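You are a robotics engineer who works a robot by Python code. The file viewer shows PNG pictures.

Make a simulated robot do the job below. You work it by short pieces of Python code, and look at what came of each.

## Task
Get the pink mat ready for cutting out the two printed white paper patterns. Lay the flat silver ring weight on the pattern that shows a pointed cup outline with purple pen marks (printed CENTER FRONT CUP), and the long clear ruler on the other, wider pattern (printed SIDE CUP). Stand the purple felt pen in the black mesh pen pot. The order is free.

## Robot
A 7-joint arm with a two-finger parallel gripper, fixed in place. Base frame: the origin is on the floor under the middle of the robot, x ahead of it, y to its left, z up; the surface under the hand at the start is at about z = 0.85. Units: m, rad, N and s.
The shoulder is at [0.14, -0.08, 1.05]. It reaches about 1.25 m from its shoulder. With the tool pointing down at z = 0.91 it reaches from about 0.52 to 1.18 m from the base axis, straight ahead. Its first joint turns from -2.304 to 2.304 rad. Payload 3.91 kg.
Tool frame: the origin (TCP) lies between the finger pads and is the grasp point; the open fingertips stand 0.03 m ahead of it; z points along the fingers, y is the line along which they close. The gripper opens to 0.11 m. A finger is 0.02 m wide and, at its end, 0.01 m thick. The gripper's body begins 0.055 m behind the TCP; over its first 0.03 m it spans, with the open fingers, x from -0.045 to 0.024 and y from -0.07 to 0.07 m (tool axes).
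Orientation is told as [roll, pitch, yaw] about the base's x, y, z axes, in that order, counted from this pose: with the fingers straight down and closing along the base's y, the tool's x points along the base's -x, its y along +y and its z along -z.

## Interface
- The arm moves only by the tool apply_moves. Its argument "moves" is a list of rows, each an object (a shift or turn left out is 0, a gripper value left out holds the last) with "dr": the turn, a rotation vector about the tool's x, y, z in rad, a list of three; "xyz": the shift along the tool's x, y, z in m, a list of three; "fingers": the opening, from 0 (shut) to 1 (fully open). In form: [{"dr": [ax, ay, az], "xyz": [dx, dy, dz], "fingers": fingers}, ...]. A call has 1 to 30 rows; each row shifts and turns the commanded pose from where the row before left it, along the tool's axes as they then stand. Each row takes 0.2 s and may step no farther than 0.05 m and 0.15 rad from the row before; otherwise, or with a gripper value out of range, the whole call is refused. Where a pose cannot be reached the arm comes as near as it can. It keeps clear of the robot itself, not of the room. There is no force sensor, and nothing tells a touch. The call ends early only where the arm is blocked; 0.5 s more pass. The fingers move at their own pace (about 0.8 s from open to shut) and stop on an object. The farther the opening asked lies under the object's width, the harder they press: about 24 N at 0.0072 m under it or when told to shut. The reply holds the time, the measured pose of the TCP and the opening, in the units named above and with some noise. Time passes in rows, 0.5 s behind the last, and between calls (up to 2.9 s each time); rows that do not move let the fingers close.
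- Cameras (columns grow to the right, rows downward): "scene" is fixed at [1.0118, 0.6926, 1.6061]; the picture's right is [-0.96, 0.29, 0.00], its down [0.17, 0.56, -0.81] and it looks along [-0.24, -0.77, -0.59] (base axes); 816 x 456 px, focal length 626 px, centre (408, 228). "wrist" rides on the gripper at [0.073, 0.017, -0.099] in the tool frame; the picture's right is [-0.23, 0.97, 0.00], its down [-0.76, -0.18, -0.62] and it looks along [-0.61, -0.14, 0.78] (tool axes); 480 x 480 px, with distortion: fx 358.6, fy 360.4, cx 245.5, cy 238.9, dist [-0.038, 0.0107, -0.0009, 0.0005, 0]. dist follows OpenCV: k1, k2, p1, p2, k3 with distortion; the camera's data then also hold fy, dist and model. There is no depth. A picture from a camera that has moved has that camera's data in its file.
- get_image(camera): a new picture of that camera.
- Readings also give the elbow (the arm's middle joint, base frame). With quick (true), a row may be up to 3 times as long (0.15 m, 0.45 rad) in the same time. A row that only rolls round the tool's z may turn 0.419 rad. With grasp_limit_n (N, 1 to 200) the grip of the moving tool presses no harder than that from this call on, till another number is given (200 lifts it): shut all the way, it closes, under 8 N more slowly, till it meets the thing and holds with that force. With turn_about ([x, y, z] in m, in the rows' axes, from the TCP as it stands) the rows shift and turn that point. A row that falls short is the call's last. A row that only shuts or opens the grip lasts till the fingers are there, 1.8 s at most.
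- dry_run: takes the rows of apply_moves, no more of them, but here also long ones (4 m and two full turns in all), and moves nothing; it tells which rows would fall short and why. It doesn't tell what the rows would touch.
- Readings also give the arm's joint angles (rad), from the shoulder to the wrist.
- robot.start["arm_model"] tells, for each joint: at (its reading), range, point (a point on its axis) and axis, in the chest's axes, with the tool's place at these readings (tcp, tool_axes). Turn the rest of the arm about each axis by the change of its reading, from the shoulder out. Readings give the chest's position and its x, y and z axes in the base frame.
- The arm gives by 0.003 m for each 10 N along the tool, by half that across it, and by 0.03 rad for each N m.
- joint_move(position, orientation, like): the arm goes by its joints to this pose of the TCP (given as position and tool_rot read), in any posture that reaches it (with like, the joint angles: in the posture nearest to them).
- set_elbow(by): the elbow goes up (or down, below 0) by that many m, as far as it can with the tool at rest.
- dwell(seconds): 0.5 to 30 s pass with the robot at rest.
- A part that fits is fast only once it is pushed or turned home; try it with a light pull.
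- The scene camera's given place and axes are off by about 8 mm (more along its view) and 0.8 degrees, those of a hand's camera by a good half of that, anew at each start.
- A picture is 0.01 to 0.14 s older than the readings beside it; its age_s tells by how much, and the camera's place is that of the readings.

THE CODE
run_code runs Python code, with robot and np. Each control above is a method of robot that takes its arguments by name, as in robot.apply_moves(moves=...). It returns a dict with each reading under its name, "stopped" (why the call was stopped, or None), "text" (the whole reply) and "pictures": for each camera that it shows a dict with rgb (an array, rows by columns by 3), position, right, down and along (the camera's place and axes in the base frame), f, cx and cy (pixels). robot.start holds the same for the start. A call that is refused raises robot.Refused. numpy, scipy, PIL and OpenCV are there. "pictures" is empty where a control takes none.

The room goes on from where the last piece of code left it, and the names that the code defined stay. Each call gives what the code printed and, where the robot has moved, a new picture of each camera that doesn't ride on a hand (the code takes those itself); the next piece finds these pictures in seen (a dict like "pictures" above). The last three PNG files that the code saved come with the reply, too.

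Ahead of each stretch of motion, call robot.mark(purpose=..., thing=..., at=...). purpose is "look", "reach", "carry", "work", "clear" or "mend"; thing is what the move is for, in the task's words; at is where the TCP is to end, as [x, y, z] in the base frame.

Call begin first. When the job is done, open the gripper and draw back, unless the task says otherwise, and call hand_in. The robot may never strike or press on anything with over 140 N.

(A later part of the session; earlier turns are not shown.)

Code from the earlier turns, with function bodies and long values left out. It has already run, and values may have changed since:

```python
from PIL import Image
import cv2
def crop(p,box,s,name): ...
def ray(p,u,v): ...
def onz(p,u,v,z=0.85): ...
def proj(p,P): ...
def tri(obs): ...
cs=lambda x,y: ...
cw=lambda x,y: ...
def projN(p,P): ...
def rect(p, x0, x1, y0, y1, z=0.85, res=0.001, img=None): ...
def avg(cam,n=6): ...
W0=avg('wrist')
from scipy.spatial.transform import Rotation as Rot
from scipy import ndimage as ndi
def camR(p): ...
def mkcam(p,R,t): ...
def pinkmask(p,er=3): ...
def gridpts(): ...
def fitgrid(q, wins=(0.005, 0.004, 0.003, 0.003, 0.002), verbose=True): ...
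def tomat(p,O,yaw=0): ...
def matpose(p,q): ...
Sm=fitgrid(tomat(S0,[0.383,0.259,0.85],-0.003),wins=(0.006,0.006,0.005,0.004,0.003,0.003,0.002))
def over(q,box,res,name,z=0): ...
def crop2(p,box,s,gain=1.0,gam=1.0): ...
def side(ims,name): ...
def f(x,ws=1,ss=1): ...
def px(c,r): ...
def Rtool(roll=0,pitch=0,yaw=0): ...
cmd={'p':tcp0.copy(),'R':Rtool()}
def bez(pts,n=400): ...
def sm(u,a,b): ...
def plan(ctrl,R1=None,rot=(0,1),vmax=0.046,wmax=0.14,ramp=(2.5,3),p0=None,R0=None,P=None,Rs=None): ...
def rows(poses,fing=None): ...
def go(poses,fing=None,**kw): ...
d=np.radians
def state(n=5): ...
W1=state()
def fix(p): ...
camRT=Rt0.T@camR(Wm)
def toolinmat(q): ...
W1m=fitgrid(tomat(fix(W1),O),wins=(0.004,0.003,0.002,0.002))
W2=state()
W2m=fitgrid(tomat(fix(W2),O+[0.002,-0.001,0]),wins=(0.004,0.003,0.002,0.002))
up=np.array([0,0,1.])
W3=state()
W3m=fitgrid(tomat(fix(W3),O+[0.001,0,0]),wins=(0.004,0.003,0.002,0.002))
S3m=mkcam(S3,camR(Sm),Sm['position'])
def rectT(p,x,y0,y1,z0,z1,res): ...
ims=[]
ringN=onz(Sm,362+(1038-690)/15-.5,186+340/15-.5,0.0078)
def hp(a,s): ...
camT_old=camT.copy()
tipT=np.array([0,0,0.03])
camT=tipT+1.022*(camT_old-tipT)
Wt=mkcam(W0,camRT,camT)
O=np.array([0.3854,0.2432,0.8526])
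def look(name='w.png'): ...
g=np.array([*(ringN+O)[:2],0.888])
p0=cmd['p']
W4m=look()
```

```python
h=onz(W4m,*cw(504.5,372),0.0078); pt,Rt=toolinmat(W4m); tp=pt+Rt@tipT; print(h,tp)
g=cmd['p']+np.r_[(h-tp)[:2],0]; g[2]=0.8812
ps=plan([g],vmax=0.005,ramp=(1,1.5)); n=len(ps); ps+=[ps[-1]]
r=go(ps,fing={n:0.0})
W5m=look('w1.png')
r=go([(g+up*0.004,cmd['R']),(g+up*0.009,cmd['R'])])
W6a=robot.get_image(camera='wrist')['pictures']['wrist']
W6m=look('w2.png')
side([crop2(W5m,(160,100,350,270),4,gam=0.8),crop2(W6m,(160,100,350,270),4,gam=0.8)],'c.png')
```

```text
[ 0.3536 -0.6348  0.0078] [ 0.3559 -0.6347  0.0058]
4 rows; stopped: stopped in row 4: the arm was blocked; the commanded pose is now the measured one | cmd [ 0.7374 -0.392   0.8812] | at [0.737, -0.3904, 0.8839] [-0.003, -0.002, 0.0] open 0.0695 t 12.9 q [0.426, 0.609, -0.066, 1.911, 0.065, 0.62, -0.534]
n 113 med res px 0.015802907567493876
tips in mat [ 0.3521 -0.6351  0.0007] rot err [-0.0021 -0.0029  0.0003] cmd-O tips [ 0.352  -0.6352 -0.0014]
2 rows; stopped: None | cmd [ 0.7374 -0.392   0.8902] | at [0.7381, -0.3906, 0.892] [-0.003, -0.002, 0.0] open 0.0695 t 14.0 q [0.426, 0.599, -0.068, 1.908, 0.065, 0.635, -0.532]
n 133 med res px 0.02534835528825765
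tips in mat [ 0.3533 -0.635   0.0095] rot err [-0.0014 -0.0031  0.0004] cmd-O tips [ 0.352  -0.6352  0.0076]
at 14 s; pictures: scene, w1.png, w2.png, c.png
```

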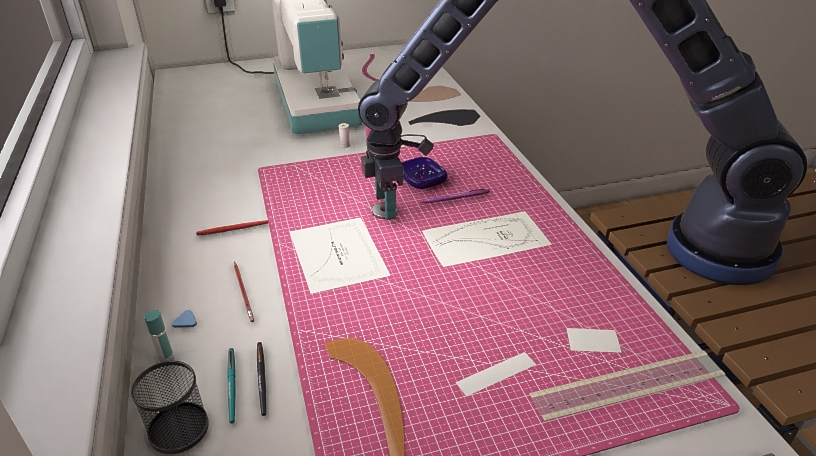

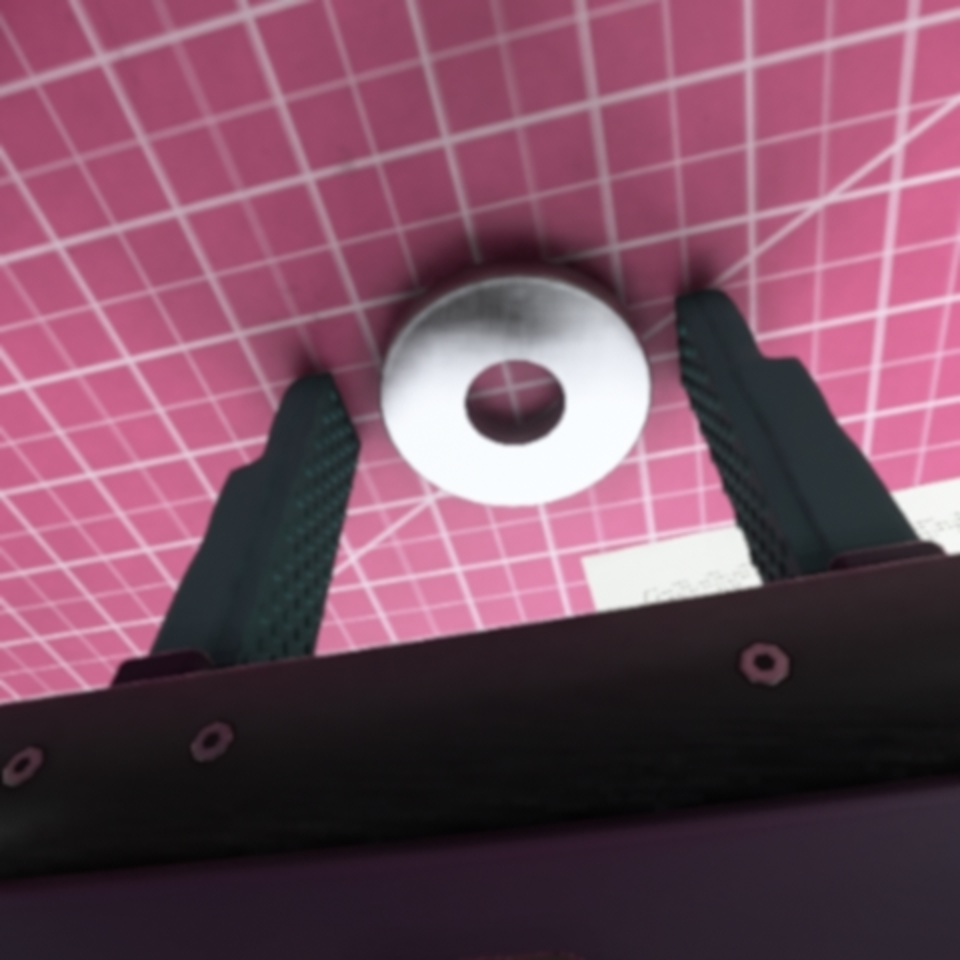

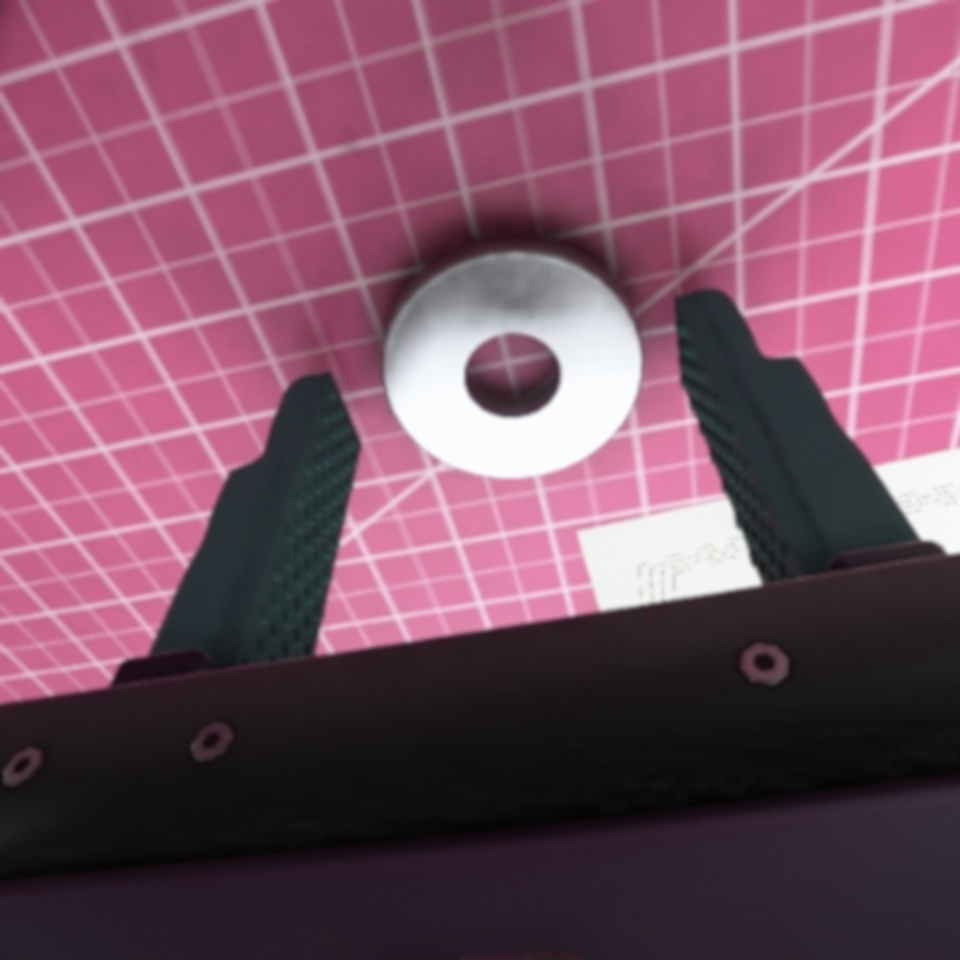

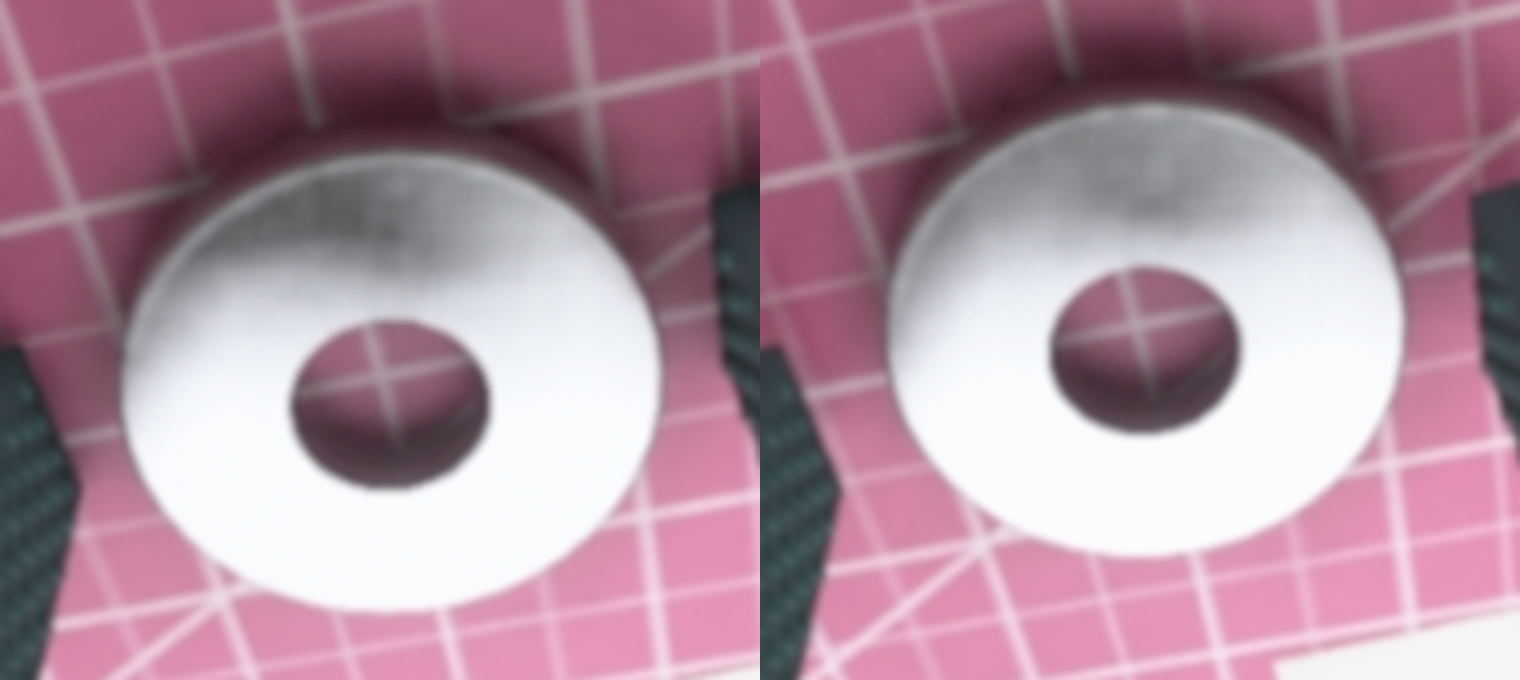

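```python
def resync(q):
    pt,Rt=toolinmat(q); cmd['p']=O+pt; cmd['R']=Rt
resync(W6m); TOUCH=0.0007
g=np.r_[(O+h)[:2],O[2]+0.03+TOUCH+0.0003]; print(cmd['p'],g)
r=go(plan([g],Rtool(),vmax=0.006,ramp=(1,1.5)))
W7m=look('w1.png')
pt,Rt=toolinmat(W7m); hz=(pt+Rt@tipT)[2]
if r['stopped'] is None and hz<0.0018:
    r=go([(cmd['p'],cmd['R'])],fing={0:0.0})
    W8m=look('w2.png')
```

```text
[ 0.7386 -0.3917  0.8921] [ 0.739  -0.3916  0.8836]
3 rows; stopped: None | cmd [ 0.739  -0.3916  0.8836] | at [0.7386, -0.3905, 0.8842] [-0.003, -0.002, 0.0] open 0.0695 t 15.2 q [0.426, 0.609, -0.066, 1.909, 0.065, 0.62, -0.534]
n 113 med res px 0.019933306146005265
tips in mat [ 0.3527 -0.6349  0.0013] rot err [-0.0018 -0.0033  0.0004] cmd-O tips [ 0.3536 -0.6348  0.001 ]
1 rows; stopped: None | cmd [ 0.739  -0.3916  0.8836] | at [0.7388, -0.3906, 0.8839] [-0.001, -0.002, 0.0] open 0.0514 t 16.6 q [0.428, 0.611, -0.065, 1.909, 0.066, 0.621, -0.534]
n 120 med res px 0.013019381350536496
tips in mat [ 0.3529 -0.635   0.0011] rot err [-0.0003 -0.0034  0.0008] cmd-O tips [ 0.3536 -0.6348  0.001 ]
at 17 s; pictures: scene, w1.png, w2.png
```

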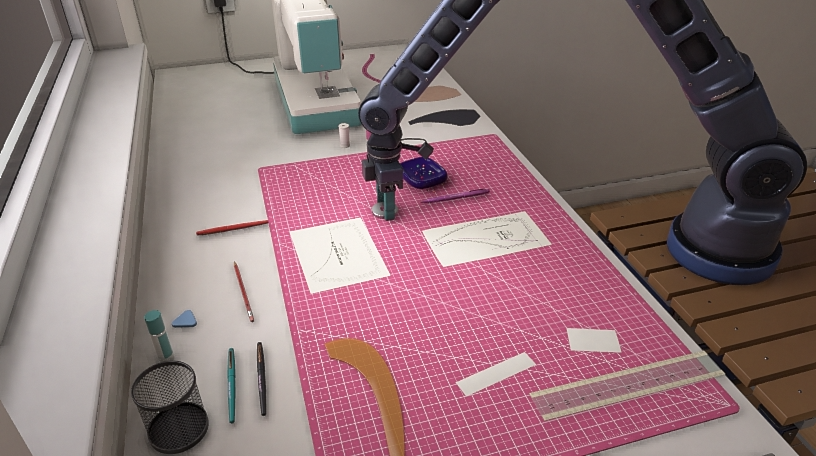

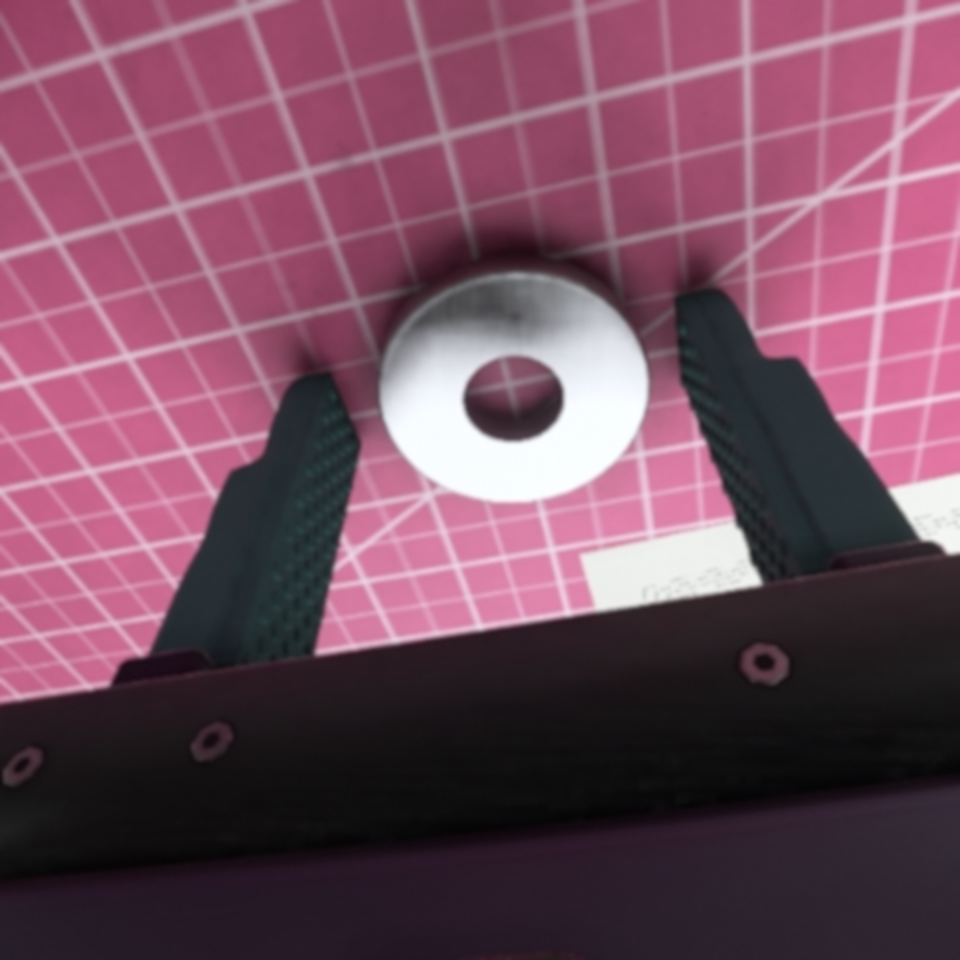

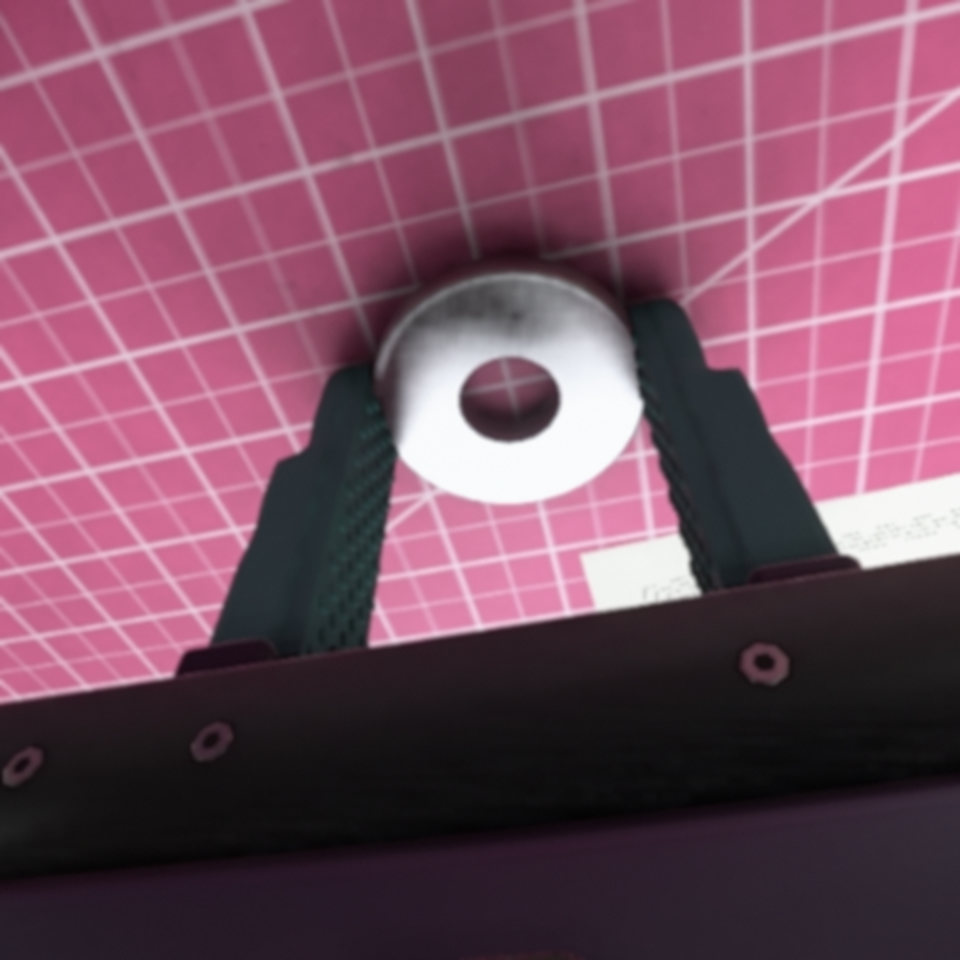

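```python
tgt=np.array([O[0]+0.182,O[1]-0.489,cmd['p'][2]+0.0002])
robot.mark(purpose='carry',thing='flat silver ring weight',at=tgt.tolist())
p0=cmd['p']
ps=plan([p0+up*0.045,tgt+up*0.045,tgt+up*0.004],vmax=0.04,ramp=(3.5,3.5)); ps+=[(tgt,cmd['R'])]
r=go(ps)
W9m=look()
```

```text
11 rows; stopped: None | cmd [ 0.5674 -0.2458  0.8838] | at [0.5669, -0.2442, 0.8846] [0.0, 0.001, 0.0] open 0.0514 t 19.1 q [0.312, 0.368, -0.059, 2.405, 0.058, 0.372, -0.422]
n 62 med res px 0.011371181345825026
tips in mat [ 0.181  -0.4886  0.0015] rot err [-0.0008  0.0024 -0.0004] cmd-O tips [ 0.182  -0.489   0.0012]
at 19 s; pictures: scene, w.png
```

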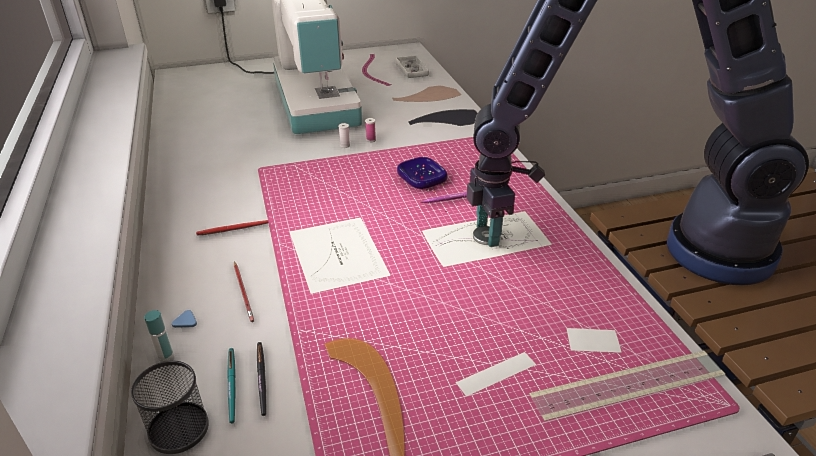

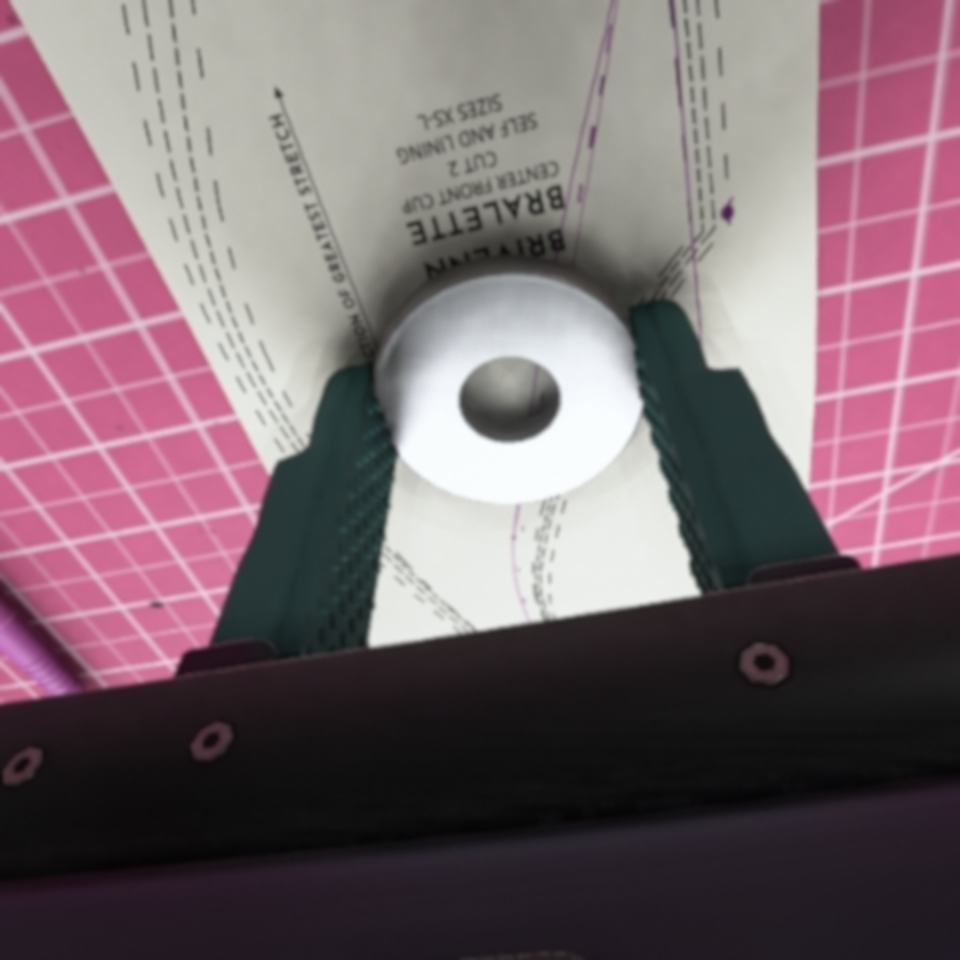

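```python
robot.mark(purpose='clear',thing='flat silver ring weight',at=(cmd['p']+up*0.02).tolist())
r=go([(cmd['p'],cmd['R'])],fing={0:0.68})
assert r['stopped'] is None and r['opening']>0.068
g=O+[0.1205,-0.078,0.03+0.006]
robot.mark(purpose='reach',thing='long clear ruler',at=(g-up*0.005).tolist())
p0=cmd['p']
r=go(plan([p0+up*0.10,g+up*0.10,g],Rtool(yaw=-0.0065),ramp=(2.5,4)))
W10m=look()
Image.fromarray(rect(W10m,0.0,0.29,-0.15,-0.01,z=0.003,res=0.0002)).save('c.png')
```

```text
1 rows; stopped: None | cmd [ 0.5674 -0.2458  0.8838] | at [0.5667, -0.2446, 0.8846] [0.0, 0.001, 0.0] open 0.0741 t 19.9 q [0.314, 0.368, -0.059, 2.405, 0.058, 0.37, -0.422]
14 rows; stopped: None | cmd [0.5059 0.1652 0.8886] | at [0.5066, 0.1666, 0.8889] [0.003, -0.002, -0.009] open 0.0743 t 23.5 q [-0.482, 0.342, 0.122, 2.44, -0.113, 0.361, 0.712]
n 62 med res px 0.010911007469334863
tips in mat [ 0.1201 -0.0776  0.0061] rot err [ 0.0022 -0.0009 -0.0025] cmd-O tips [ 0.1205 -0.078   0.006 ]
at 23 s; pictures: scene, w.png, c.png
```

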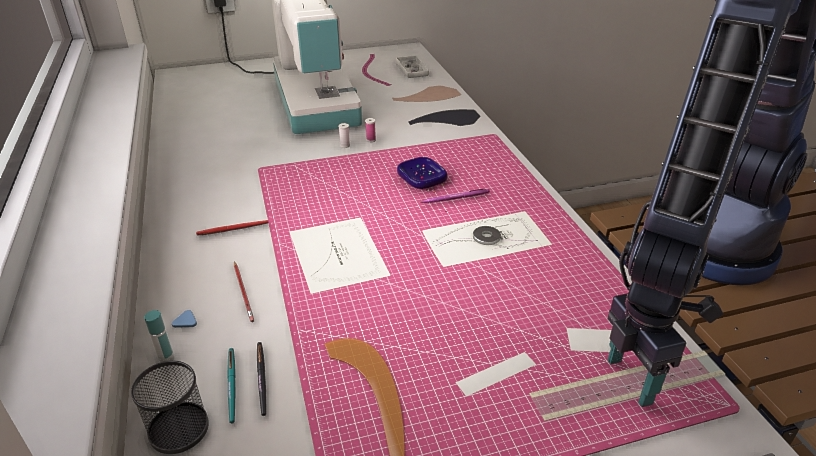

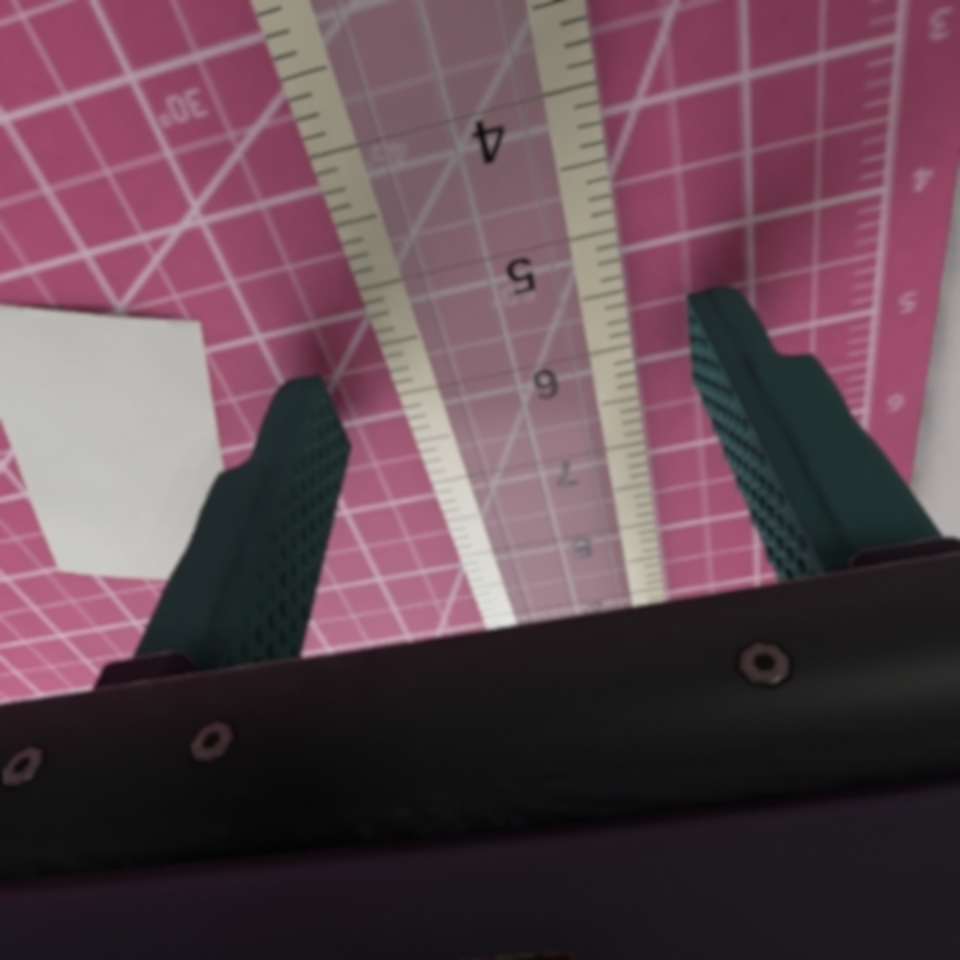

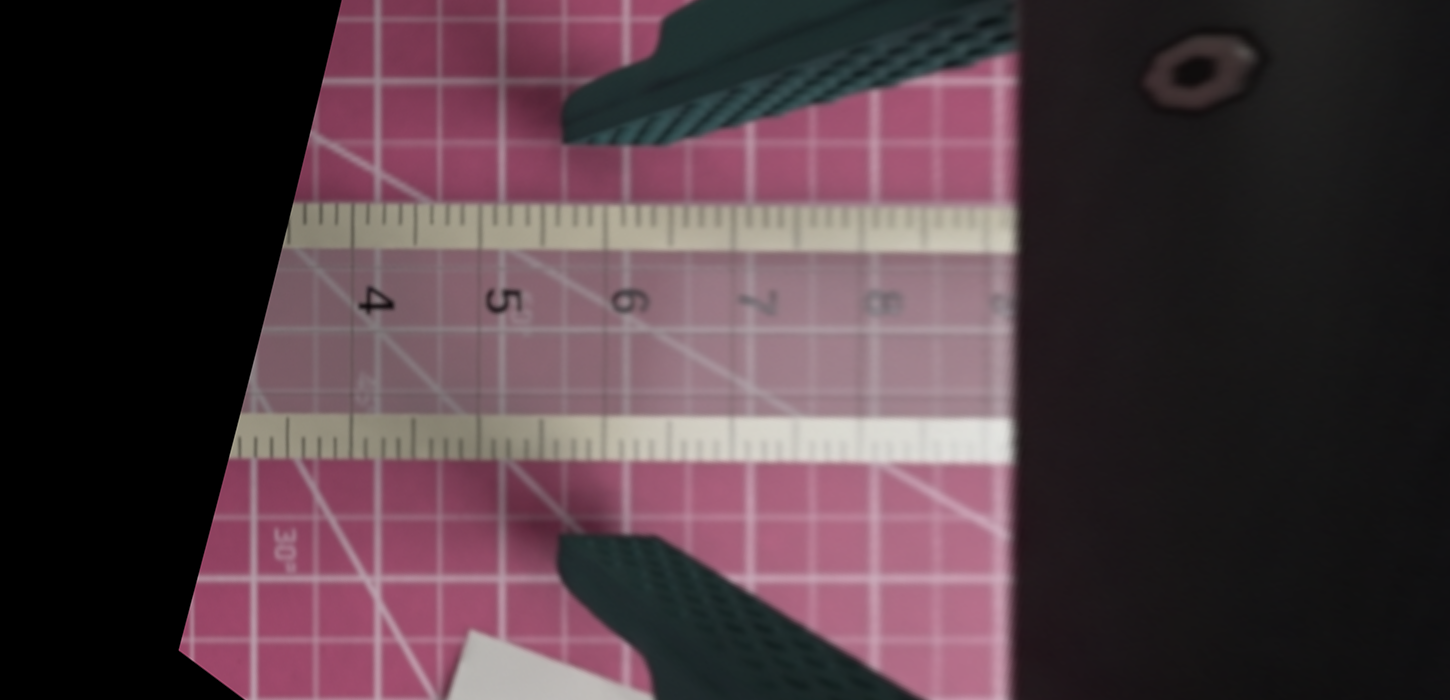

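```python
g=cmd['p']+[0.0006,0.001,-0.0052]
r=go(plan([g],vmax=0.004,ramp=(1,1.5)))
W11m=look('w1.png')
pt,Rt=toolinmat(W11m); hz=(pt+Rt@tipT)[2]
if r['stopped'] is None and 0.0007<hz<0.0013:
    r=go([(cmd['p'],cmd['R'])],fing={0:0.0})
    W12m=look('w2.png')
```

```text
3 rows; stopped: None | cmd [0.5065 0.1662 0.8834] | at [0.5069, 0.1682, 0.8821] [0.003, -0.002, -0.009] open 0.0743 t 24.5 q [-0.487, 0.356, 0.119, 2.438, -0.117, 0.349, 0.717]
n 49 med res px 0.011282976749507468
tips in mat [ 0.1206 -0.0764  0.0007] rot err [ 0.0021 -0.0012 -0.0028] cmd-O tips [ 0.1211 -0.077   0.0008]
at 25 s; pictures: scene, w1.png
```

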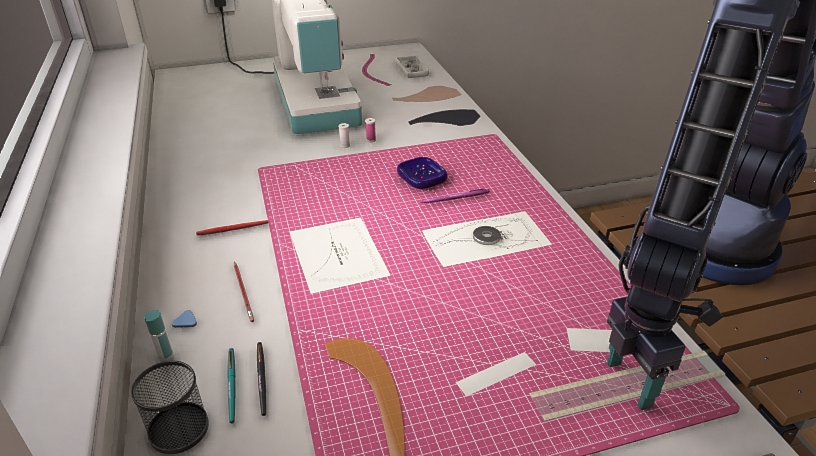

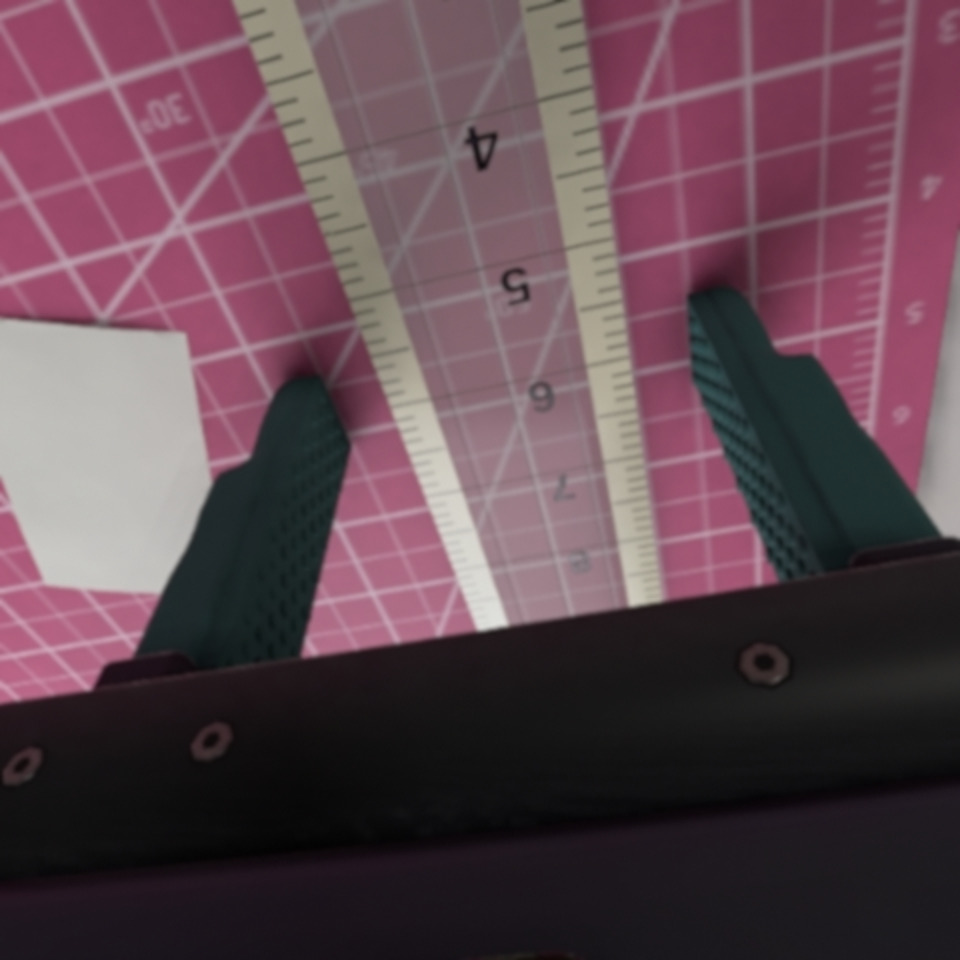

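```python
r=go([(cmd['p'],cmd['R'])],fing={0:0.0},grasp_limit_n=15)
W12m=look('w2.png')
```

```text
1 rows; stopped: None | cmd [0.5065 0.1662 0.8834] | at [0.5071, 0.1682, 0.882] [0.003, -0.002, -0.009] open 0.0501 t 26.1 q [-0.489, 0.356, 0.117, 2.438, -0.119, 0.351, 0.719]
n 65 med res px 0.013040779277551732
tips in mat [ 0.1208 -0.0765  0.0006] rot err [ 0.0015 -0.0015 -0.0026] cmd-O tips [ 0.1211 -0.077   0.0008]
at 26 s; pictures: scene, w2.png
```

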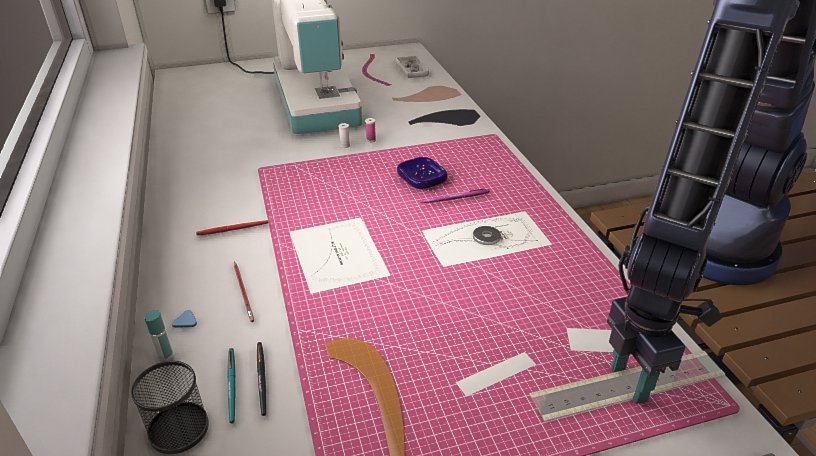

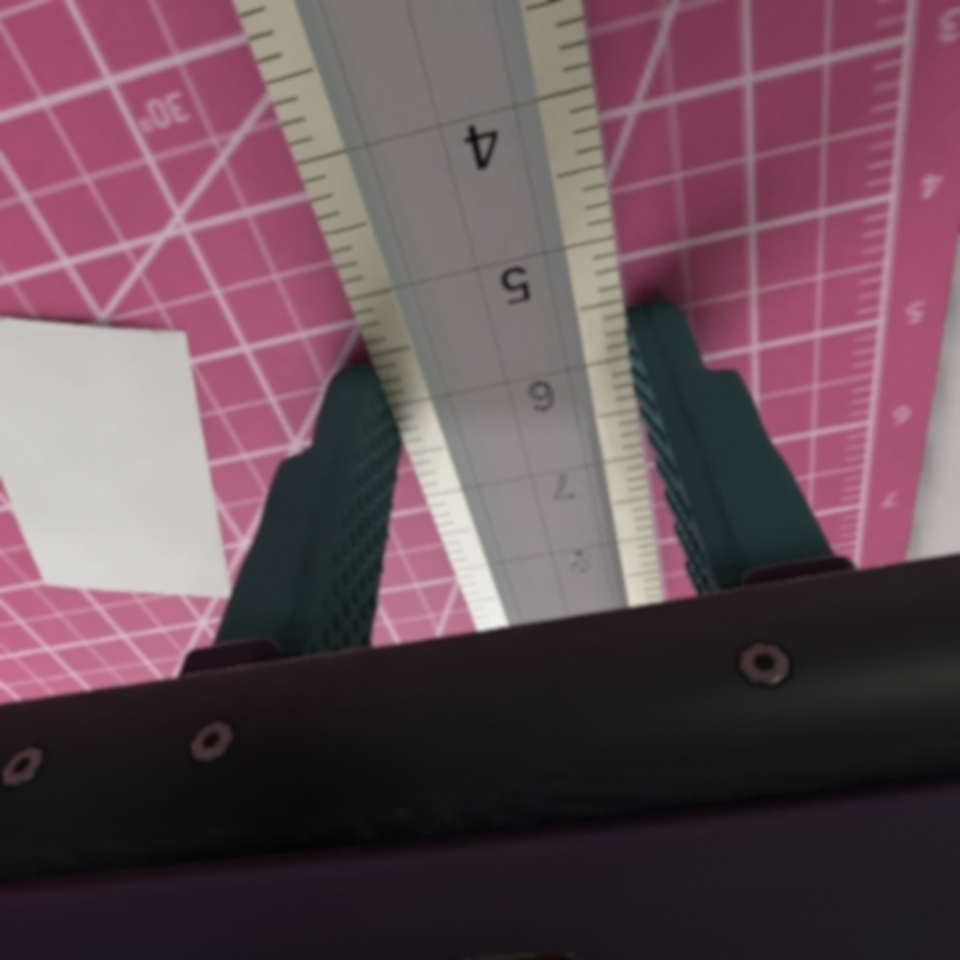

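```python
SCt=O+[0.479,-0.525,0.031]
robot.mark(purpose='carry',thing='long clear ruler',at=SCt.tolist())
p0=cmd['p'].copy()
r=go([(p0+up*0.0015,cmd['R']),(p0+up*0.005,cmd['R']),(p0+up*0.010,cmd['R'])])
W13m=look('w2.png')
S13=avg('scene',4); crop(S13,(510,325,760,450),6,'c.png')
```

```text
3 rows; stopped: None | cmd [0.5065 0.1662 0.8934] | at [0.5056, 0.1676, 0.8927] [0.003, -0.002, -0.009] open 0.0501 t 27.2 q [-0.483, 0.333, 0.124, 2.436, -0.11, 0.374, 0.714]
n 79 med res px 0.020924923025230458
tips in mat [ 0.1198 -0.0761  0.0108] rot err [ 0.002  -0.0017 -0.0025] cmd-O tips [ 0.1211 -0.077   0.0108]
at 27 s; pictures: scene, w2.png, c.png
```

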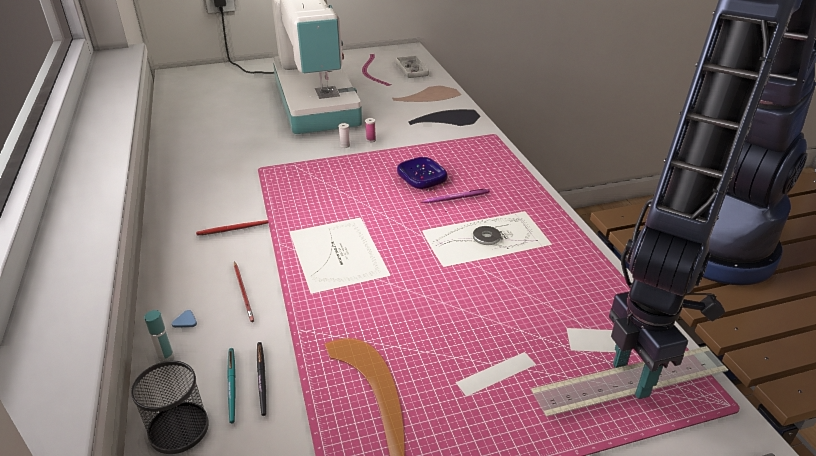

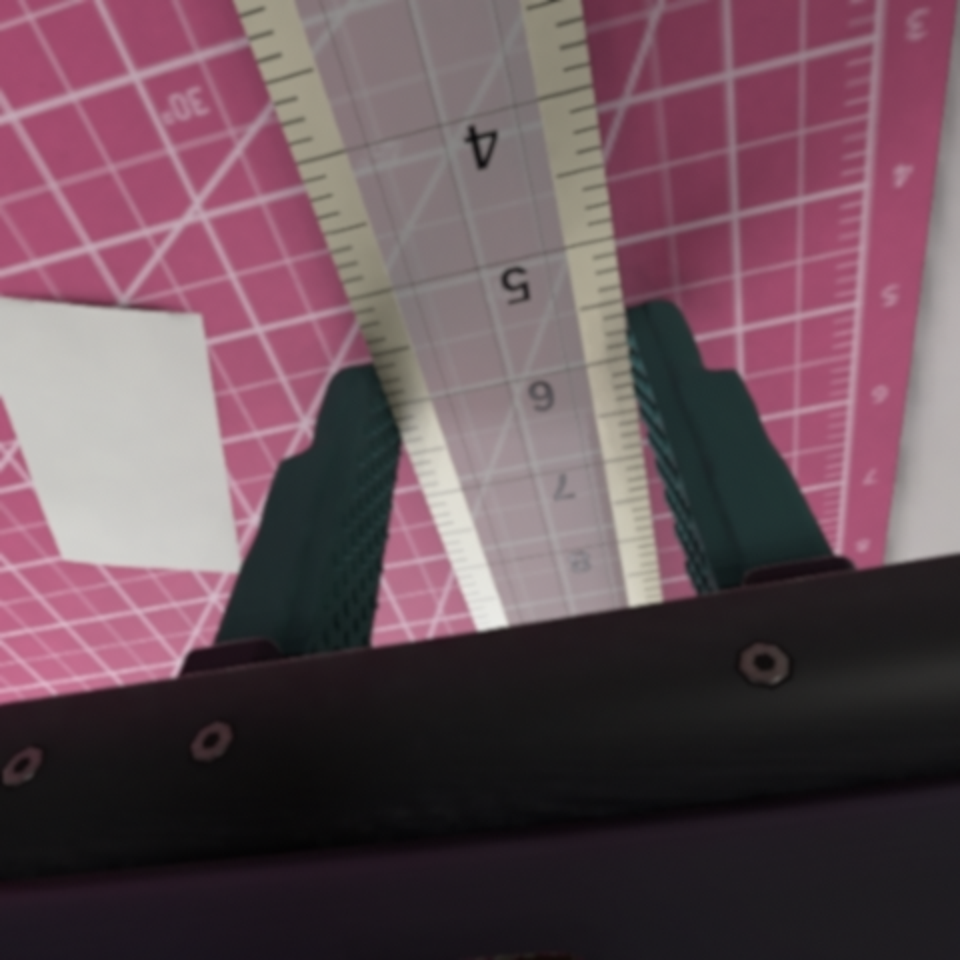

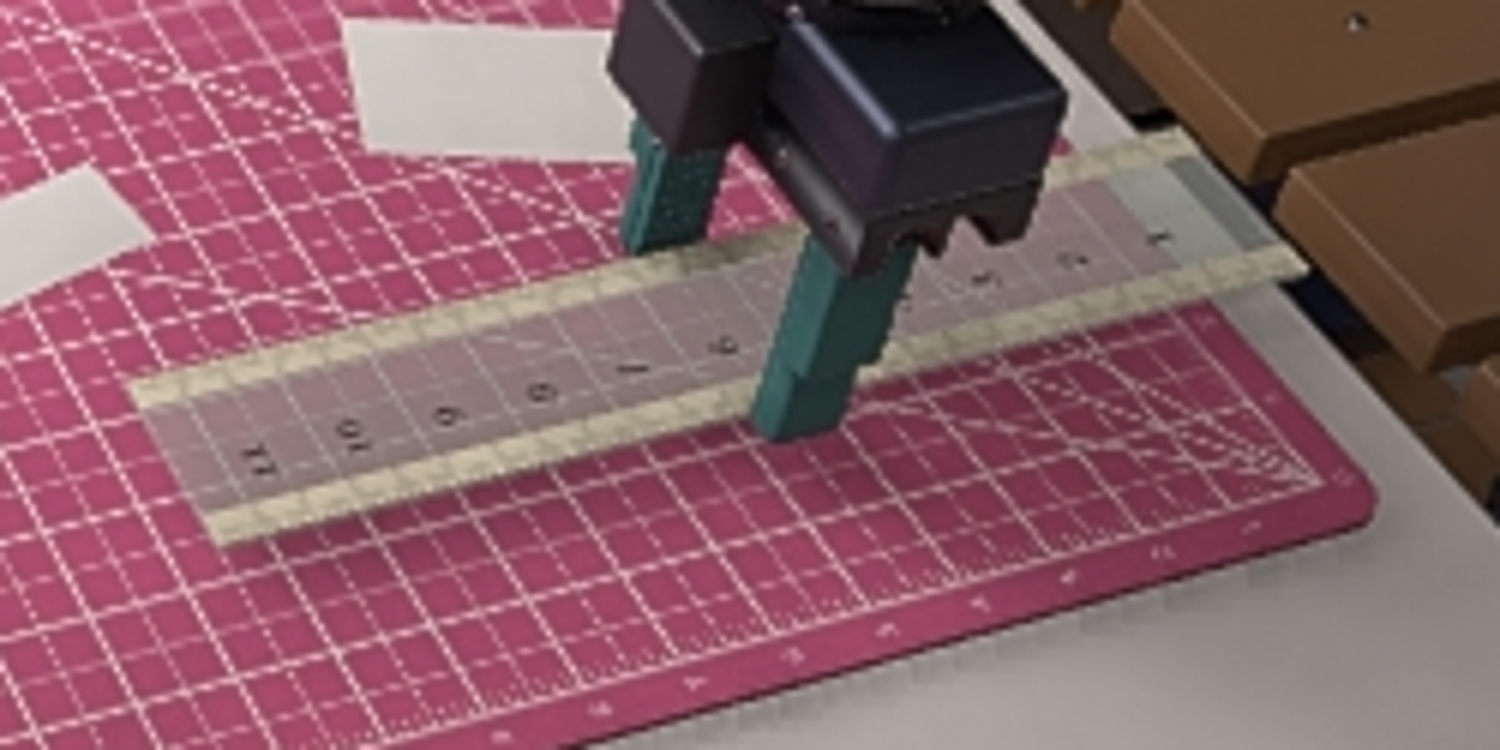

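```python
tgt=O+[0.473,-0.525,0.0319]
p0=cmd['p'].copy()
ps=plan([p0+up*0.055+[0.02,-0.02,0],tgt+up*0.075,tgt+up*0.004],Rtool(yaw=-d(87.2)),rot=(0.04,0.9),vmax=0.042,wmax=0.13,ramp=(3.5,4)); ps+=[(tgt,ps[-1][1])]
r=go(ps)
W14m=look('w2.png')
```

```text
21 rows; stopped: None | cmd [ 0.8584 -0.2818  0.8845] | at [0.8573, -0.281, 0.8848] [0.004, 0.0, -1.526] open 0.0501 t 31.9 q [0.079, 0.716, -0.267, 1.724, 0.265, 0.733, 1.044]
n 48 med res px 0.014829236445803144
tips in mat [ 0.4715 -0.525   0.0017] rot err [ 0.0003 -0.0051 -0.0024] cmd-O tips [ 0.473  -0.525   0.0019]
at 32 s; pictures: scene, w2.png
```

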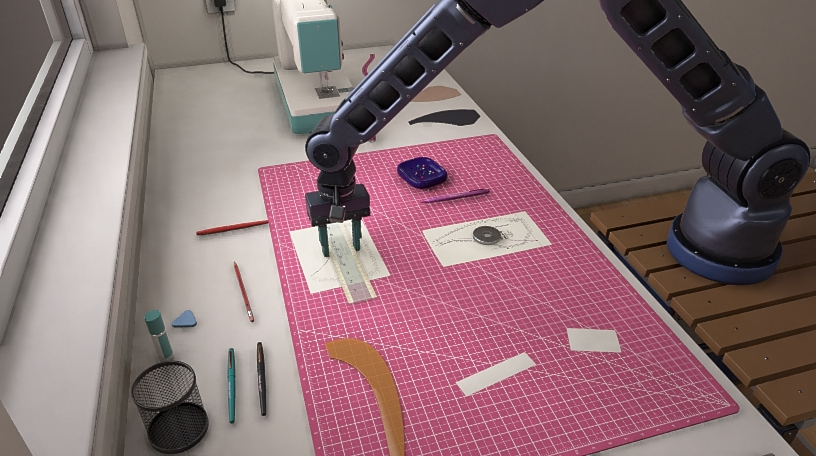

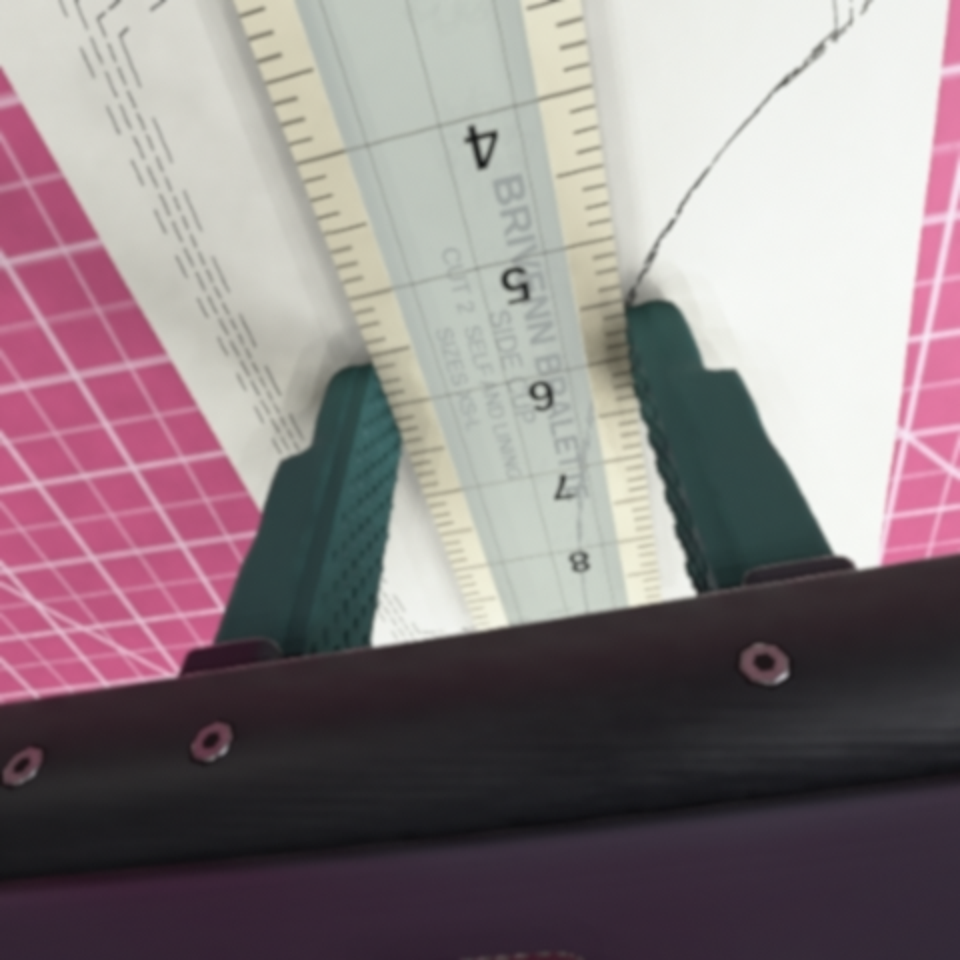

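```python
robot.mark(purpose='clear',thing='long clear ruler',at=(cmd['p']+up*0.03).tolist())
r=go([(cmd['p'],cmd['R'])],fing={0:0.62})
assert r['stopped'] is None and r['opening']>0.062
Rp=Rtool(pitch=d(30),yaw=-0.01)
gp=O+[0.2362,-0.6408,0.0321]
robot.mark(purpose='reach',thing='purple felt pen',at=gp.tolist())
p0=cmd['p'].copy(); pre=gp+[0.006,0,0.022]
ps=plan([p0+up*0.11,pre+[0.03,0,0.10],pre],Rp,rot=(0.07,0.92),ramp=(2.5,3.5))
print([round(p[2]-0.8826,3) for p,_ in ps])
r=go(ps,fing={4:0.32})
W15m=look('w2.png')
Image.fromarray(rect(W15m,0.09,0.30,-0.71,-0.59,z=0.0055,res=0.00015)).save('c.png')
```

```text
1 rows; stopped: None | cmd [ 0.8584 -0.2818  0.8845] | at [0.8575, -0.2812, 0.8847] [-0.003, 0.003, -1.525] open 0.0682 t 32.7 q [0.079, 0.717, -0.269, 1.719, 0.264, 0.744, 1.045]
[np.float64(0.011), np.float64(0.037), np.float64(0.064), np.float64(0.076), np.float64(0.083), np.float64(0.088), np.float64(0.091), np.float64(0.092), np.float64(0.092), np.float64(0.091), np.float64(0.088), np.float64(0.082), np.float64(0.069), np.float64(0.047), np.float64(0.03), np.float64(0.024)]
16 rows; stopped: None | cmd [ 0.6276 -0.3976  0.9067] | at [0.6272, -0.3945, 0.9079] [0.001, 0.528, -0.012] open 0.0353 t 36.4 q [0.447, 0.613, -0.058, 1.918, -0.234, 1.094, -0.333]
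n 113 med res px 0.009949853248303185
tips in mat [ 0.2268 -0.6399  0.0278] rot err [-0.0001  0.0053 -0.    ] cmd-O tips [ 0.2272 -0.6407  0.0281]
at 36 s; pictures: scene, w2.png, c.png
```

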